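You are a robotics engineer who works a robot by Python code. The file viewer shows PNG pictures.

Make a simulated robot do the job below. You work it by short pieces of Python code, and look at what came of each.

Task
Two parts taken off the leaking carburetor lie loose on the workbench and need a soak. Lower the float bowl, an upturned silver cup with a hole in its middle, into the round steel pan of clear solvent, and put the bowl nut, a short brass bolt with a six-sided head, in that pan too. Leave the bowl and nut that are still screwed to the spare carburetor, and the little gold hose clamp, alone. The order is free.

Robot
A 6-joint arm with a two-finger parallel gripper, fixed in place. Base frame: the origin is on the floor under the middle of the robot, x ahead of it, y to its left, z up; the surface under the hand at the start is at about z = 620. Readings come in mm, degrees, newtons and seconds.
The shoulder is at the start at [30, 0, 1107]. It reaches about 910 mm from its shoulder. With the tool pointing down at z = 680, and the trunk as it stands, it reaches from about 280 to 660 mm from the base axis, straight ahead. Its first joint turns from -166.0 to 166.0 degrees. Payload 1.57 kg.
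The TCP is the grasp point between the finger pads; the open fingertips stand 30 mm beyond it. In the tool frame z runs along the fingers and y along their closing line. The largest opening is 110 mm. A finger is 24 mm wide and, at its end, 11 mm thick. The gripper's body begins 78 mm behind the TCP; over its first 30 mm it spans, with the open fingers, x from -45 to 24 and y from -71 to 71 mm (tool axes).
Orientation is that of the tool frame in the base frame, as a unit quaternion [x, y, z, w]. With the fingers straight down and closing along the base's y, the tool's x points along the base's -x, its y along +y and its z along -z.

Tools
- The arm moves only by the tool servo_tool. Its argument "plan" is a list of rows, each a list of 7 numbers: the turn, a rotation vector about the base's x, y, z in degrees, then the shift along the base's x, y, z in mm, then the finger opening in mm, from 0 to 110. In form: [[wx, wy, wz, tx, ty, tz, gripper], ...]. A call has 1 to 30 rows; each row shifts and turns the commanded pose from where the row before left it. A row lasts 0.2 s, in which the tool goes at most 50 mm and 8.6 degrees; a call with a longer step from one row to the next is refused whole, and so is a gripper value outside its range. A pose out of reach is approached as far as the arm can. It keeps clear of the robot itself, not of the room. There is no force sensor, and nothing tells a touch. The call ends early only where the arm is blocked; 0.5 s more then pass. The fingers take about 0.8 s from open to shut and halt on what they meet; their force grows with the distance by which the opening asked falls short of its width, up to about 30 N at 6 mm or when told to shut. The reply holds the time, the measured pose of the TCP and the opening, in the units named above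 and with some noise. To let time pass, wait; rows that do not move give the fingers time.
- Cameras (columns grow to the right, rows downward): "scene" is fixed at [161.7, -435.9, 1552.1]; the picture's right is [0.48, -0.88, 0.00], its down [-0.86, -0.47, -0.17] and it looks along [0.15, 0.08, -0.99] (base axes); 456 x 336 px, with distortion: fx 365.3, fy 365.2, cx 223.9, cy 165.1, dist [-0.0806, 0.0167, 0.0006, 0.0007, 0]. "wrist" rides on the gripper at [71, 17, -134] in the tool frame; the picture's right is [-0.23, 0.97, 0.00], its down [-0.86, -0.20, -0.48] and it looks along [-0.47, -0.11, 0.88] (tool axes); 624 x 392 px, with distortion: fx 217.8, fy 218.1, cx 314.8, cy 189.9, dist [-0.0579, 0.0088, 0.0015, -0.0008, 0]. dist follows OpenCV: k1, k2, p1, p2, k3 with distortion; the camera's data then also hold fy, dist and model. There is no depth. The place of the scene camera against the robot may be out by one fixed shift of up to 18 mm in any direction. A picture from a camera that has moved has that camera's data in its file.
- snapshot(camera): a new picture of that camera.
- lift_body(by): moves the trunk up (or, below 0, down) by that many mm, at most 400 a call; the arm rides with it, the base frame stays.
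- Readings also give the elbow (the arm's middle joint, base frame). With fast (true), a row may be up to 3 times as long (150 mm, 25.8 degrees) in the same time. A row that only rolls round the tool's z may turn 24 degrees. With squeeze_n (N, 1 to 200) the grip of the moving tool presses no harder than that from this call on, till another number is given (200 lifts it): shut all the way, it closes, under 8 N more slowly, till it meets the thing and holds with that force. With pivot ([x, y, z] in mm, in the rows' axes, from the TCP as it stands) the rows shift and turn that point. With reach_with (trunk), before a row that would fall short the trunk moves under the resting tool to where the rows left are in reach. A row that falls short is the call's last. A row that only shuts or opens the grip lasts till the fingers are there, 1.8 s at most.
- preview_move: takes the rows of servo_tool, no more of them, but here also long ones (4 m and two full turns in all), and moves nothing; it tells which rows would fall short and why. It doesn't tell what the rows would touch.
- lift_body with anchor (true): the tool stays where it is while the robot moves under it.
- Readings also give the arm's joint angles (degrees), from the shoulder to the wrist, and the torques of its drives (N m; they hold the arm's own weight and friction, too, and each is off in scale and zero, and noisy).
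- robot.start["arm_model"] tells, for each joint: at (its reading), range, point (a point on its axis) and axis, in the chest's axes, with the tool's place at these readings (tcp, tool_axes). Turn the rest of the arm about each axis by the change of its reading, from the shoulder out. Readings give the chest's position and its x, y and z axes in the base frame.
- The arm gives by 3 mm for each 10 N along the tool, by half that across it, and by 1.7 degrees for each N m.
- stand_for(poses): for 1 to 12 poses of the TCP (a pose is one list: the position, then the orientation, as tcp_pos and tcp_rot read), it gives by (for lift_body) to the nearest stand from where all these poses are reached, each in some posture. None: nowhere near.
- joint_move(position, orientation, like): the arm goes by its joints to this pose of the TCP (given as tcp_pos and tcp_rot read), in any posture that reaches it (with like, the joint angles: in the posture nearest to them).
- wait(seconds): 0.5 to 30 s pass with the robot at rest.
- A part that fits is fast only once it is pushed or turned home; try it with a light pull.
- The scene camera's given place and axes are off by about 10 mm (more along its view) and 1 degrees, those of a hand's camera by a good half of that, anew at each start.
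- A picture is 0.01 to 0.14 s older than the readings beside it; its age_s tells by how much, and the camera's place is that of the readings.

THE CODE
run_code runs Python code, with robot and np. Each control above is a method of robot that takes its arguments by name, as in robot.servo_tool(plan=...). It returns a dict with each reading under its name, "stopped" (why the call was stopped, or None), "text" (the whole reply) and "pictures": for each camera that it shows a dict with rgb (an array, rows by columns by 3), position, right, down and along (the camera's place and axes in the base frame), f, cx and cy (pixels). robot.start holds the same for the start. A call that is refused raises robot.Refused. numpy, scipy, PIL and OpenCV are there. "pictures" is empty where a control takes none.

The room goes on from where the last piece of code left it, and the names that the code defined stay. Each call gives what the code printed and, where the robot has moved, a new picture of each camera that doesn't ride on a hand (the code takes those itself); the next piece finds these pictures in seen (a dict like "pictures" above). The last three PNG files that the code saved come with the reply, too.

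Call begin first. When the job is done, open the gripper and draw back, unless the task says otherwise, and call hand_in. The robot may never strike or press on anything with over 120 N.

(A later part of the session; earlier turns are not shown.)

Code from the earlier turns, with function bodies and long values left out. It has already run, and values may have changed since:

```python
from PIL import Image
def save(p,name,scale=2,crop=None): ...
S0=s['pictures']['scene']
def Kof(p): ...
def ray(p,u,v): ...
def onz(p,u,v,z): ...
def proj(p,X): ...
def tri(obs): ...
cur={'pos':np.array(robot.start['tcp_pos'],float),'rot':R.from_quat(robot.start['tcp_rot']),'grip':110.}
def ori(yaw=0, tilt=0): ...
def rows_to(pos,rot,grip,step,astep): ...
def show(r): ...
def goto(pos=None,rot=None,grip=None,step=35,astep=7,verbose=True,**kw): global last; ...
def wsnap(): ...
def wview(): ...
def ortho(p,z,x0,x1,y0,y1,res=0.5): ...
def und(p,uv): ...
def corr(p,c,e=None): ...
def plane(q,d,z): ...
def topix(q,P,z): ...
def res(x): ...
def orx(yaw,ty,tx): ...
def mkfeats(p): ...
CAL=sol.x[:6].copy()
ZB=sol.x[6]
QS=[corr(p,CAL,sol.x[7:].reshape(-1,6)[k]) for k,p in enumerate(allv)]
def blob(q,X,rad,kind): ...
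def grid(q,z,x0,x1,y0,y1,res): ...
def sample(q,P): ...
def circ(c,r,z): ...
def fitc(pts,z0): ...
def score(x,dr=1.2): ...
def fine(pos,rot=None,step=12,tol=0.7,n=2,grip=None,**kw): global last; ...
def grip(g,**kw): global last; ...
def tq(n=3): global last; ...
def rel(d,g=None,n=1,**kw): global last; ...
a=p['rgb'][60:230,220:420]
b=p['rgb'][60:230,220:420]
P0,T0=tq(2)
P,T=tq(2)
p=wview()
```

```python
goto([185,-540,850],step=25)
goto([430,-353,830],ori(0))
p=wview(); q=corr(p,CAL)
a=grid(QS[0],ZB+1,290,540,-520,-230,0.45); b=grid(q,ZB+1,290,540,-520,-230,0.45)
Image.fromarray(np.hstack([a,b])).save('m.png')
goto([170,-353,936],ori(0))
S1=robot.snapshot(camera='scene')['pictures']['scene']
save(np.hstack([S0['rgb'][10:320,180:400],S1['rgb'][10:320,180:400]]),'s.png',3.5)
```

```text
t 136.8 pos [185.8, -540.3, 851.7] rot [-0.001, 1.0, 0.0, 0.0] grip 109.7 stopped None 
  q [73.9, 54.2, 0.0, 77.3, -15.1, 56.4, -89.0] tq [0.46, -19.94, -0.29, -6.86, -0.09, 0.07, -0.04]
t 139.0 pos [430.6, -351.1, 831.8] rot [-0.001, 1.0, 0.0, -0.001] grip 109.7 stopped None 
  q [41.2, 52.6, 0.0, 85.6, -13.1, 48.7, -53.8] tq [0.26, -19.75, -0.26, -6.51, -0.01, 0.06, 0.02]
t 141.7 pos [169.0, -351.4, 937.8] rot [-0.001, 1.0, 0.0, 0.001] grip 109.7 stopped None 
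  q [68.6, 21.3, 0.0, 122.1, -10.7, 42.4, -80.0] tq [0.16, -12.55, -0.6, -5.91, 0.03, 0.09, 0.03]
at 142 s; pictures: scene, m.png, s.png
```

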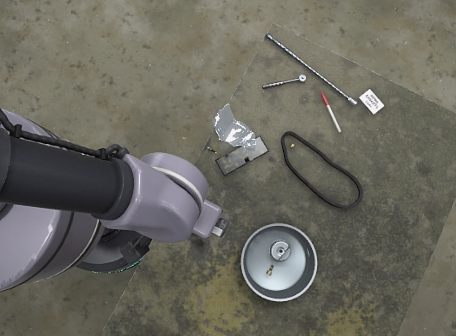

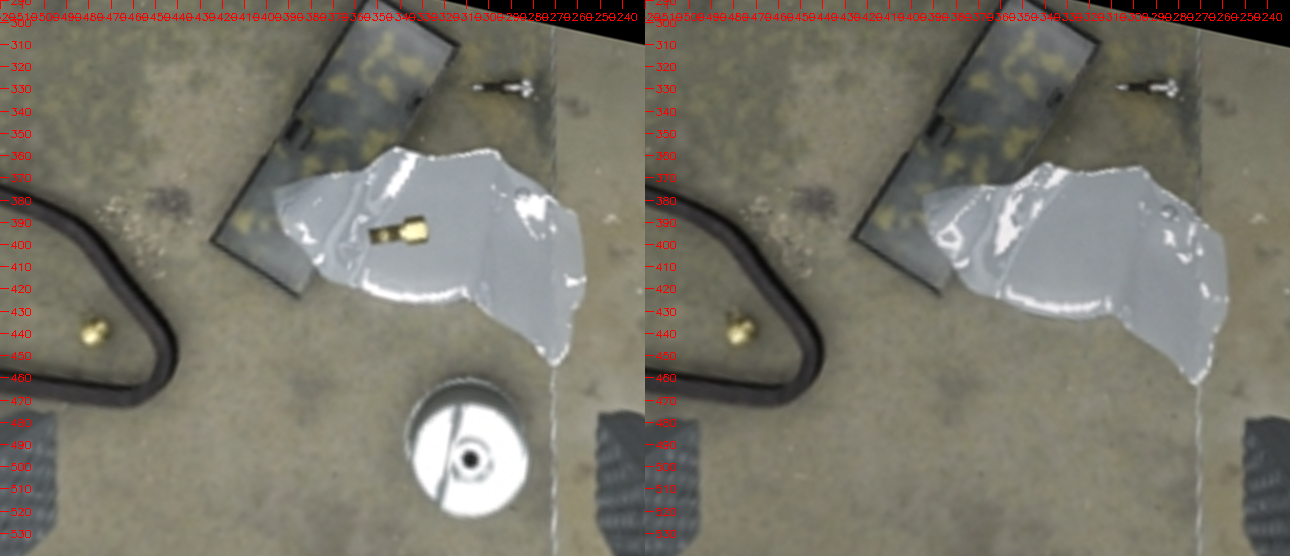

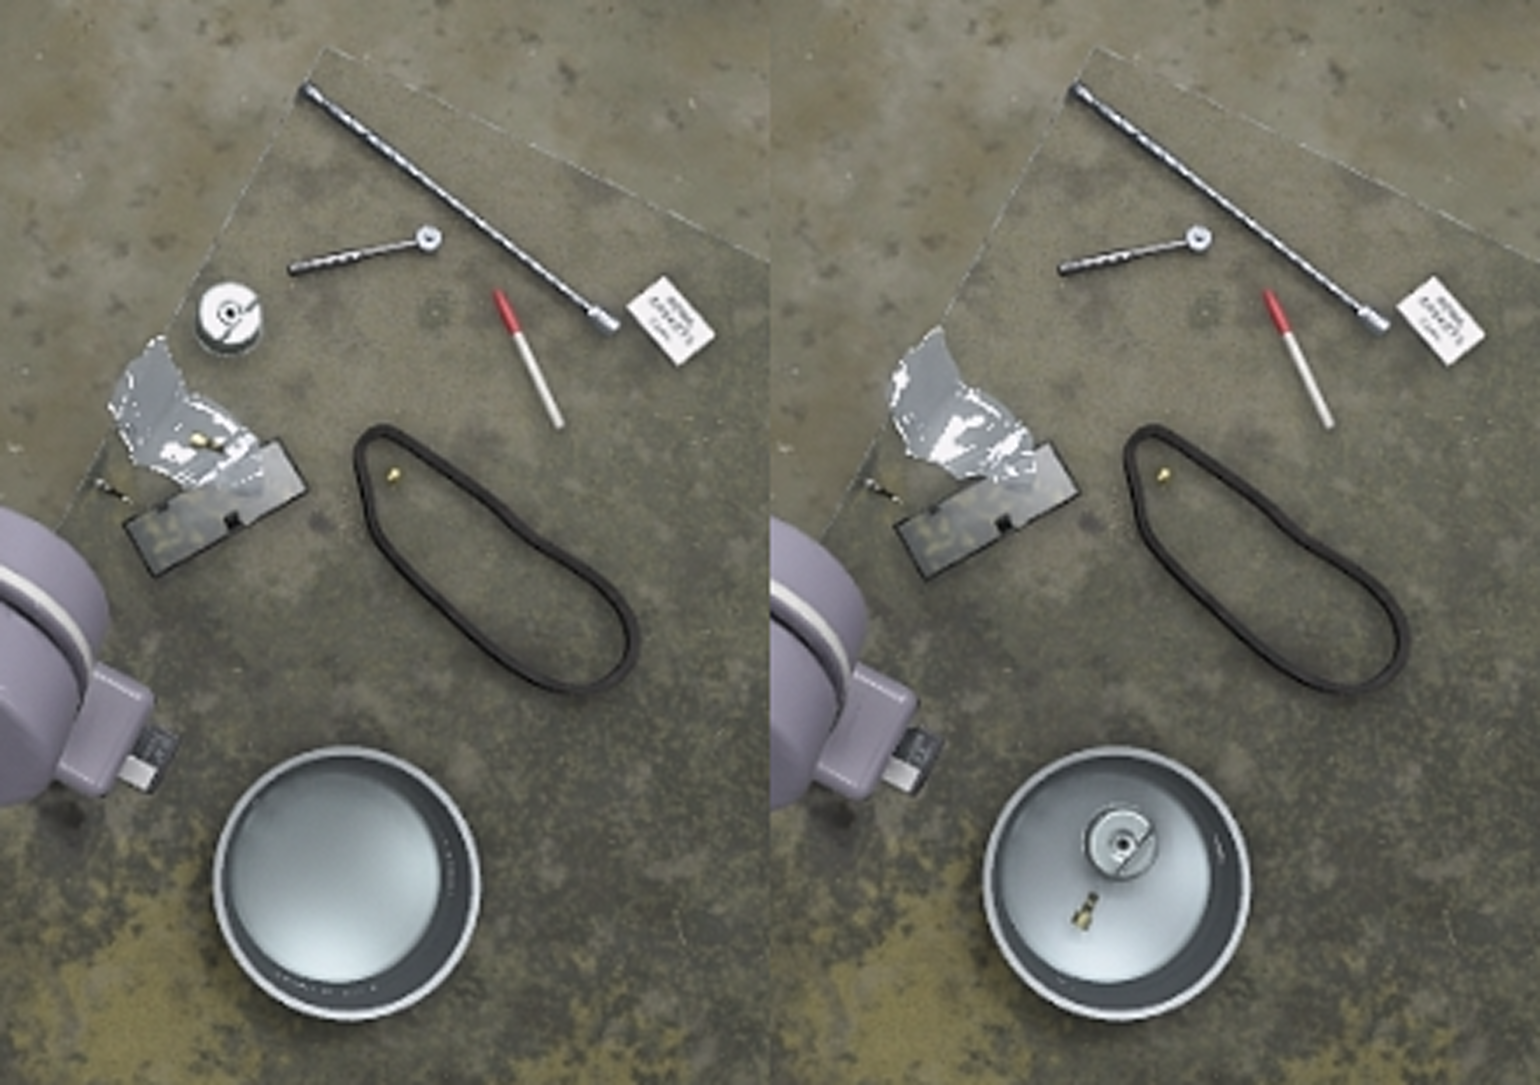

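Request:
hand_in()

```text
Handed in.
```

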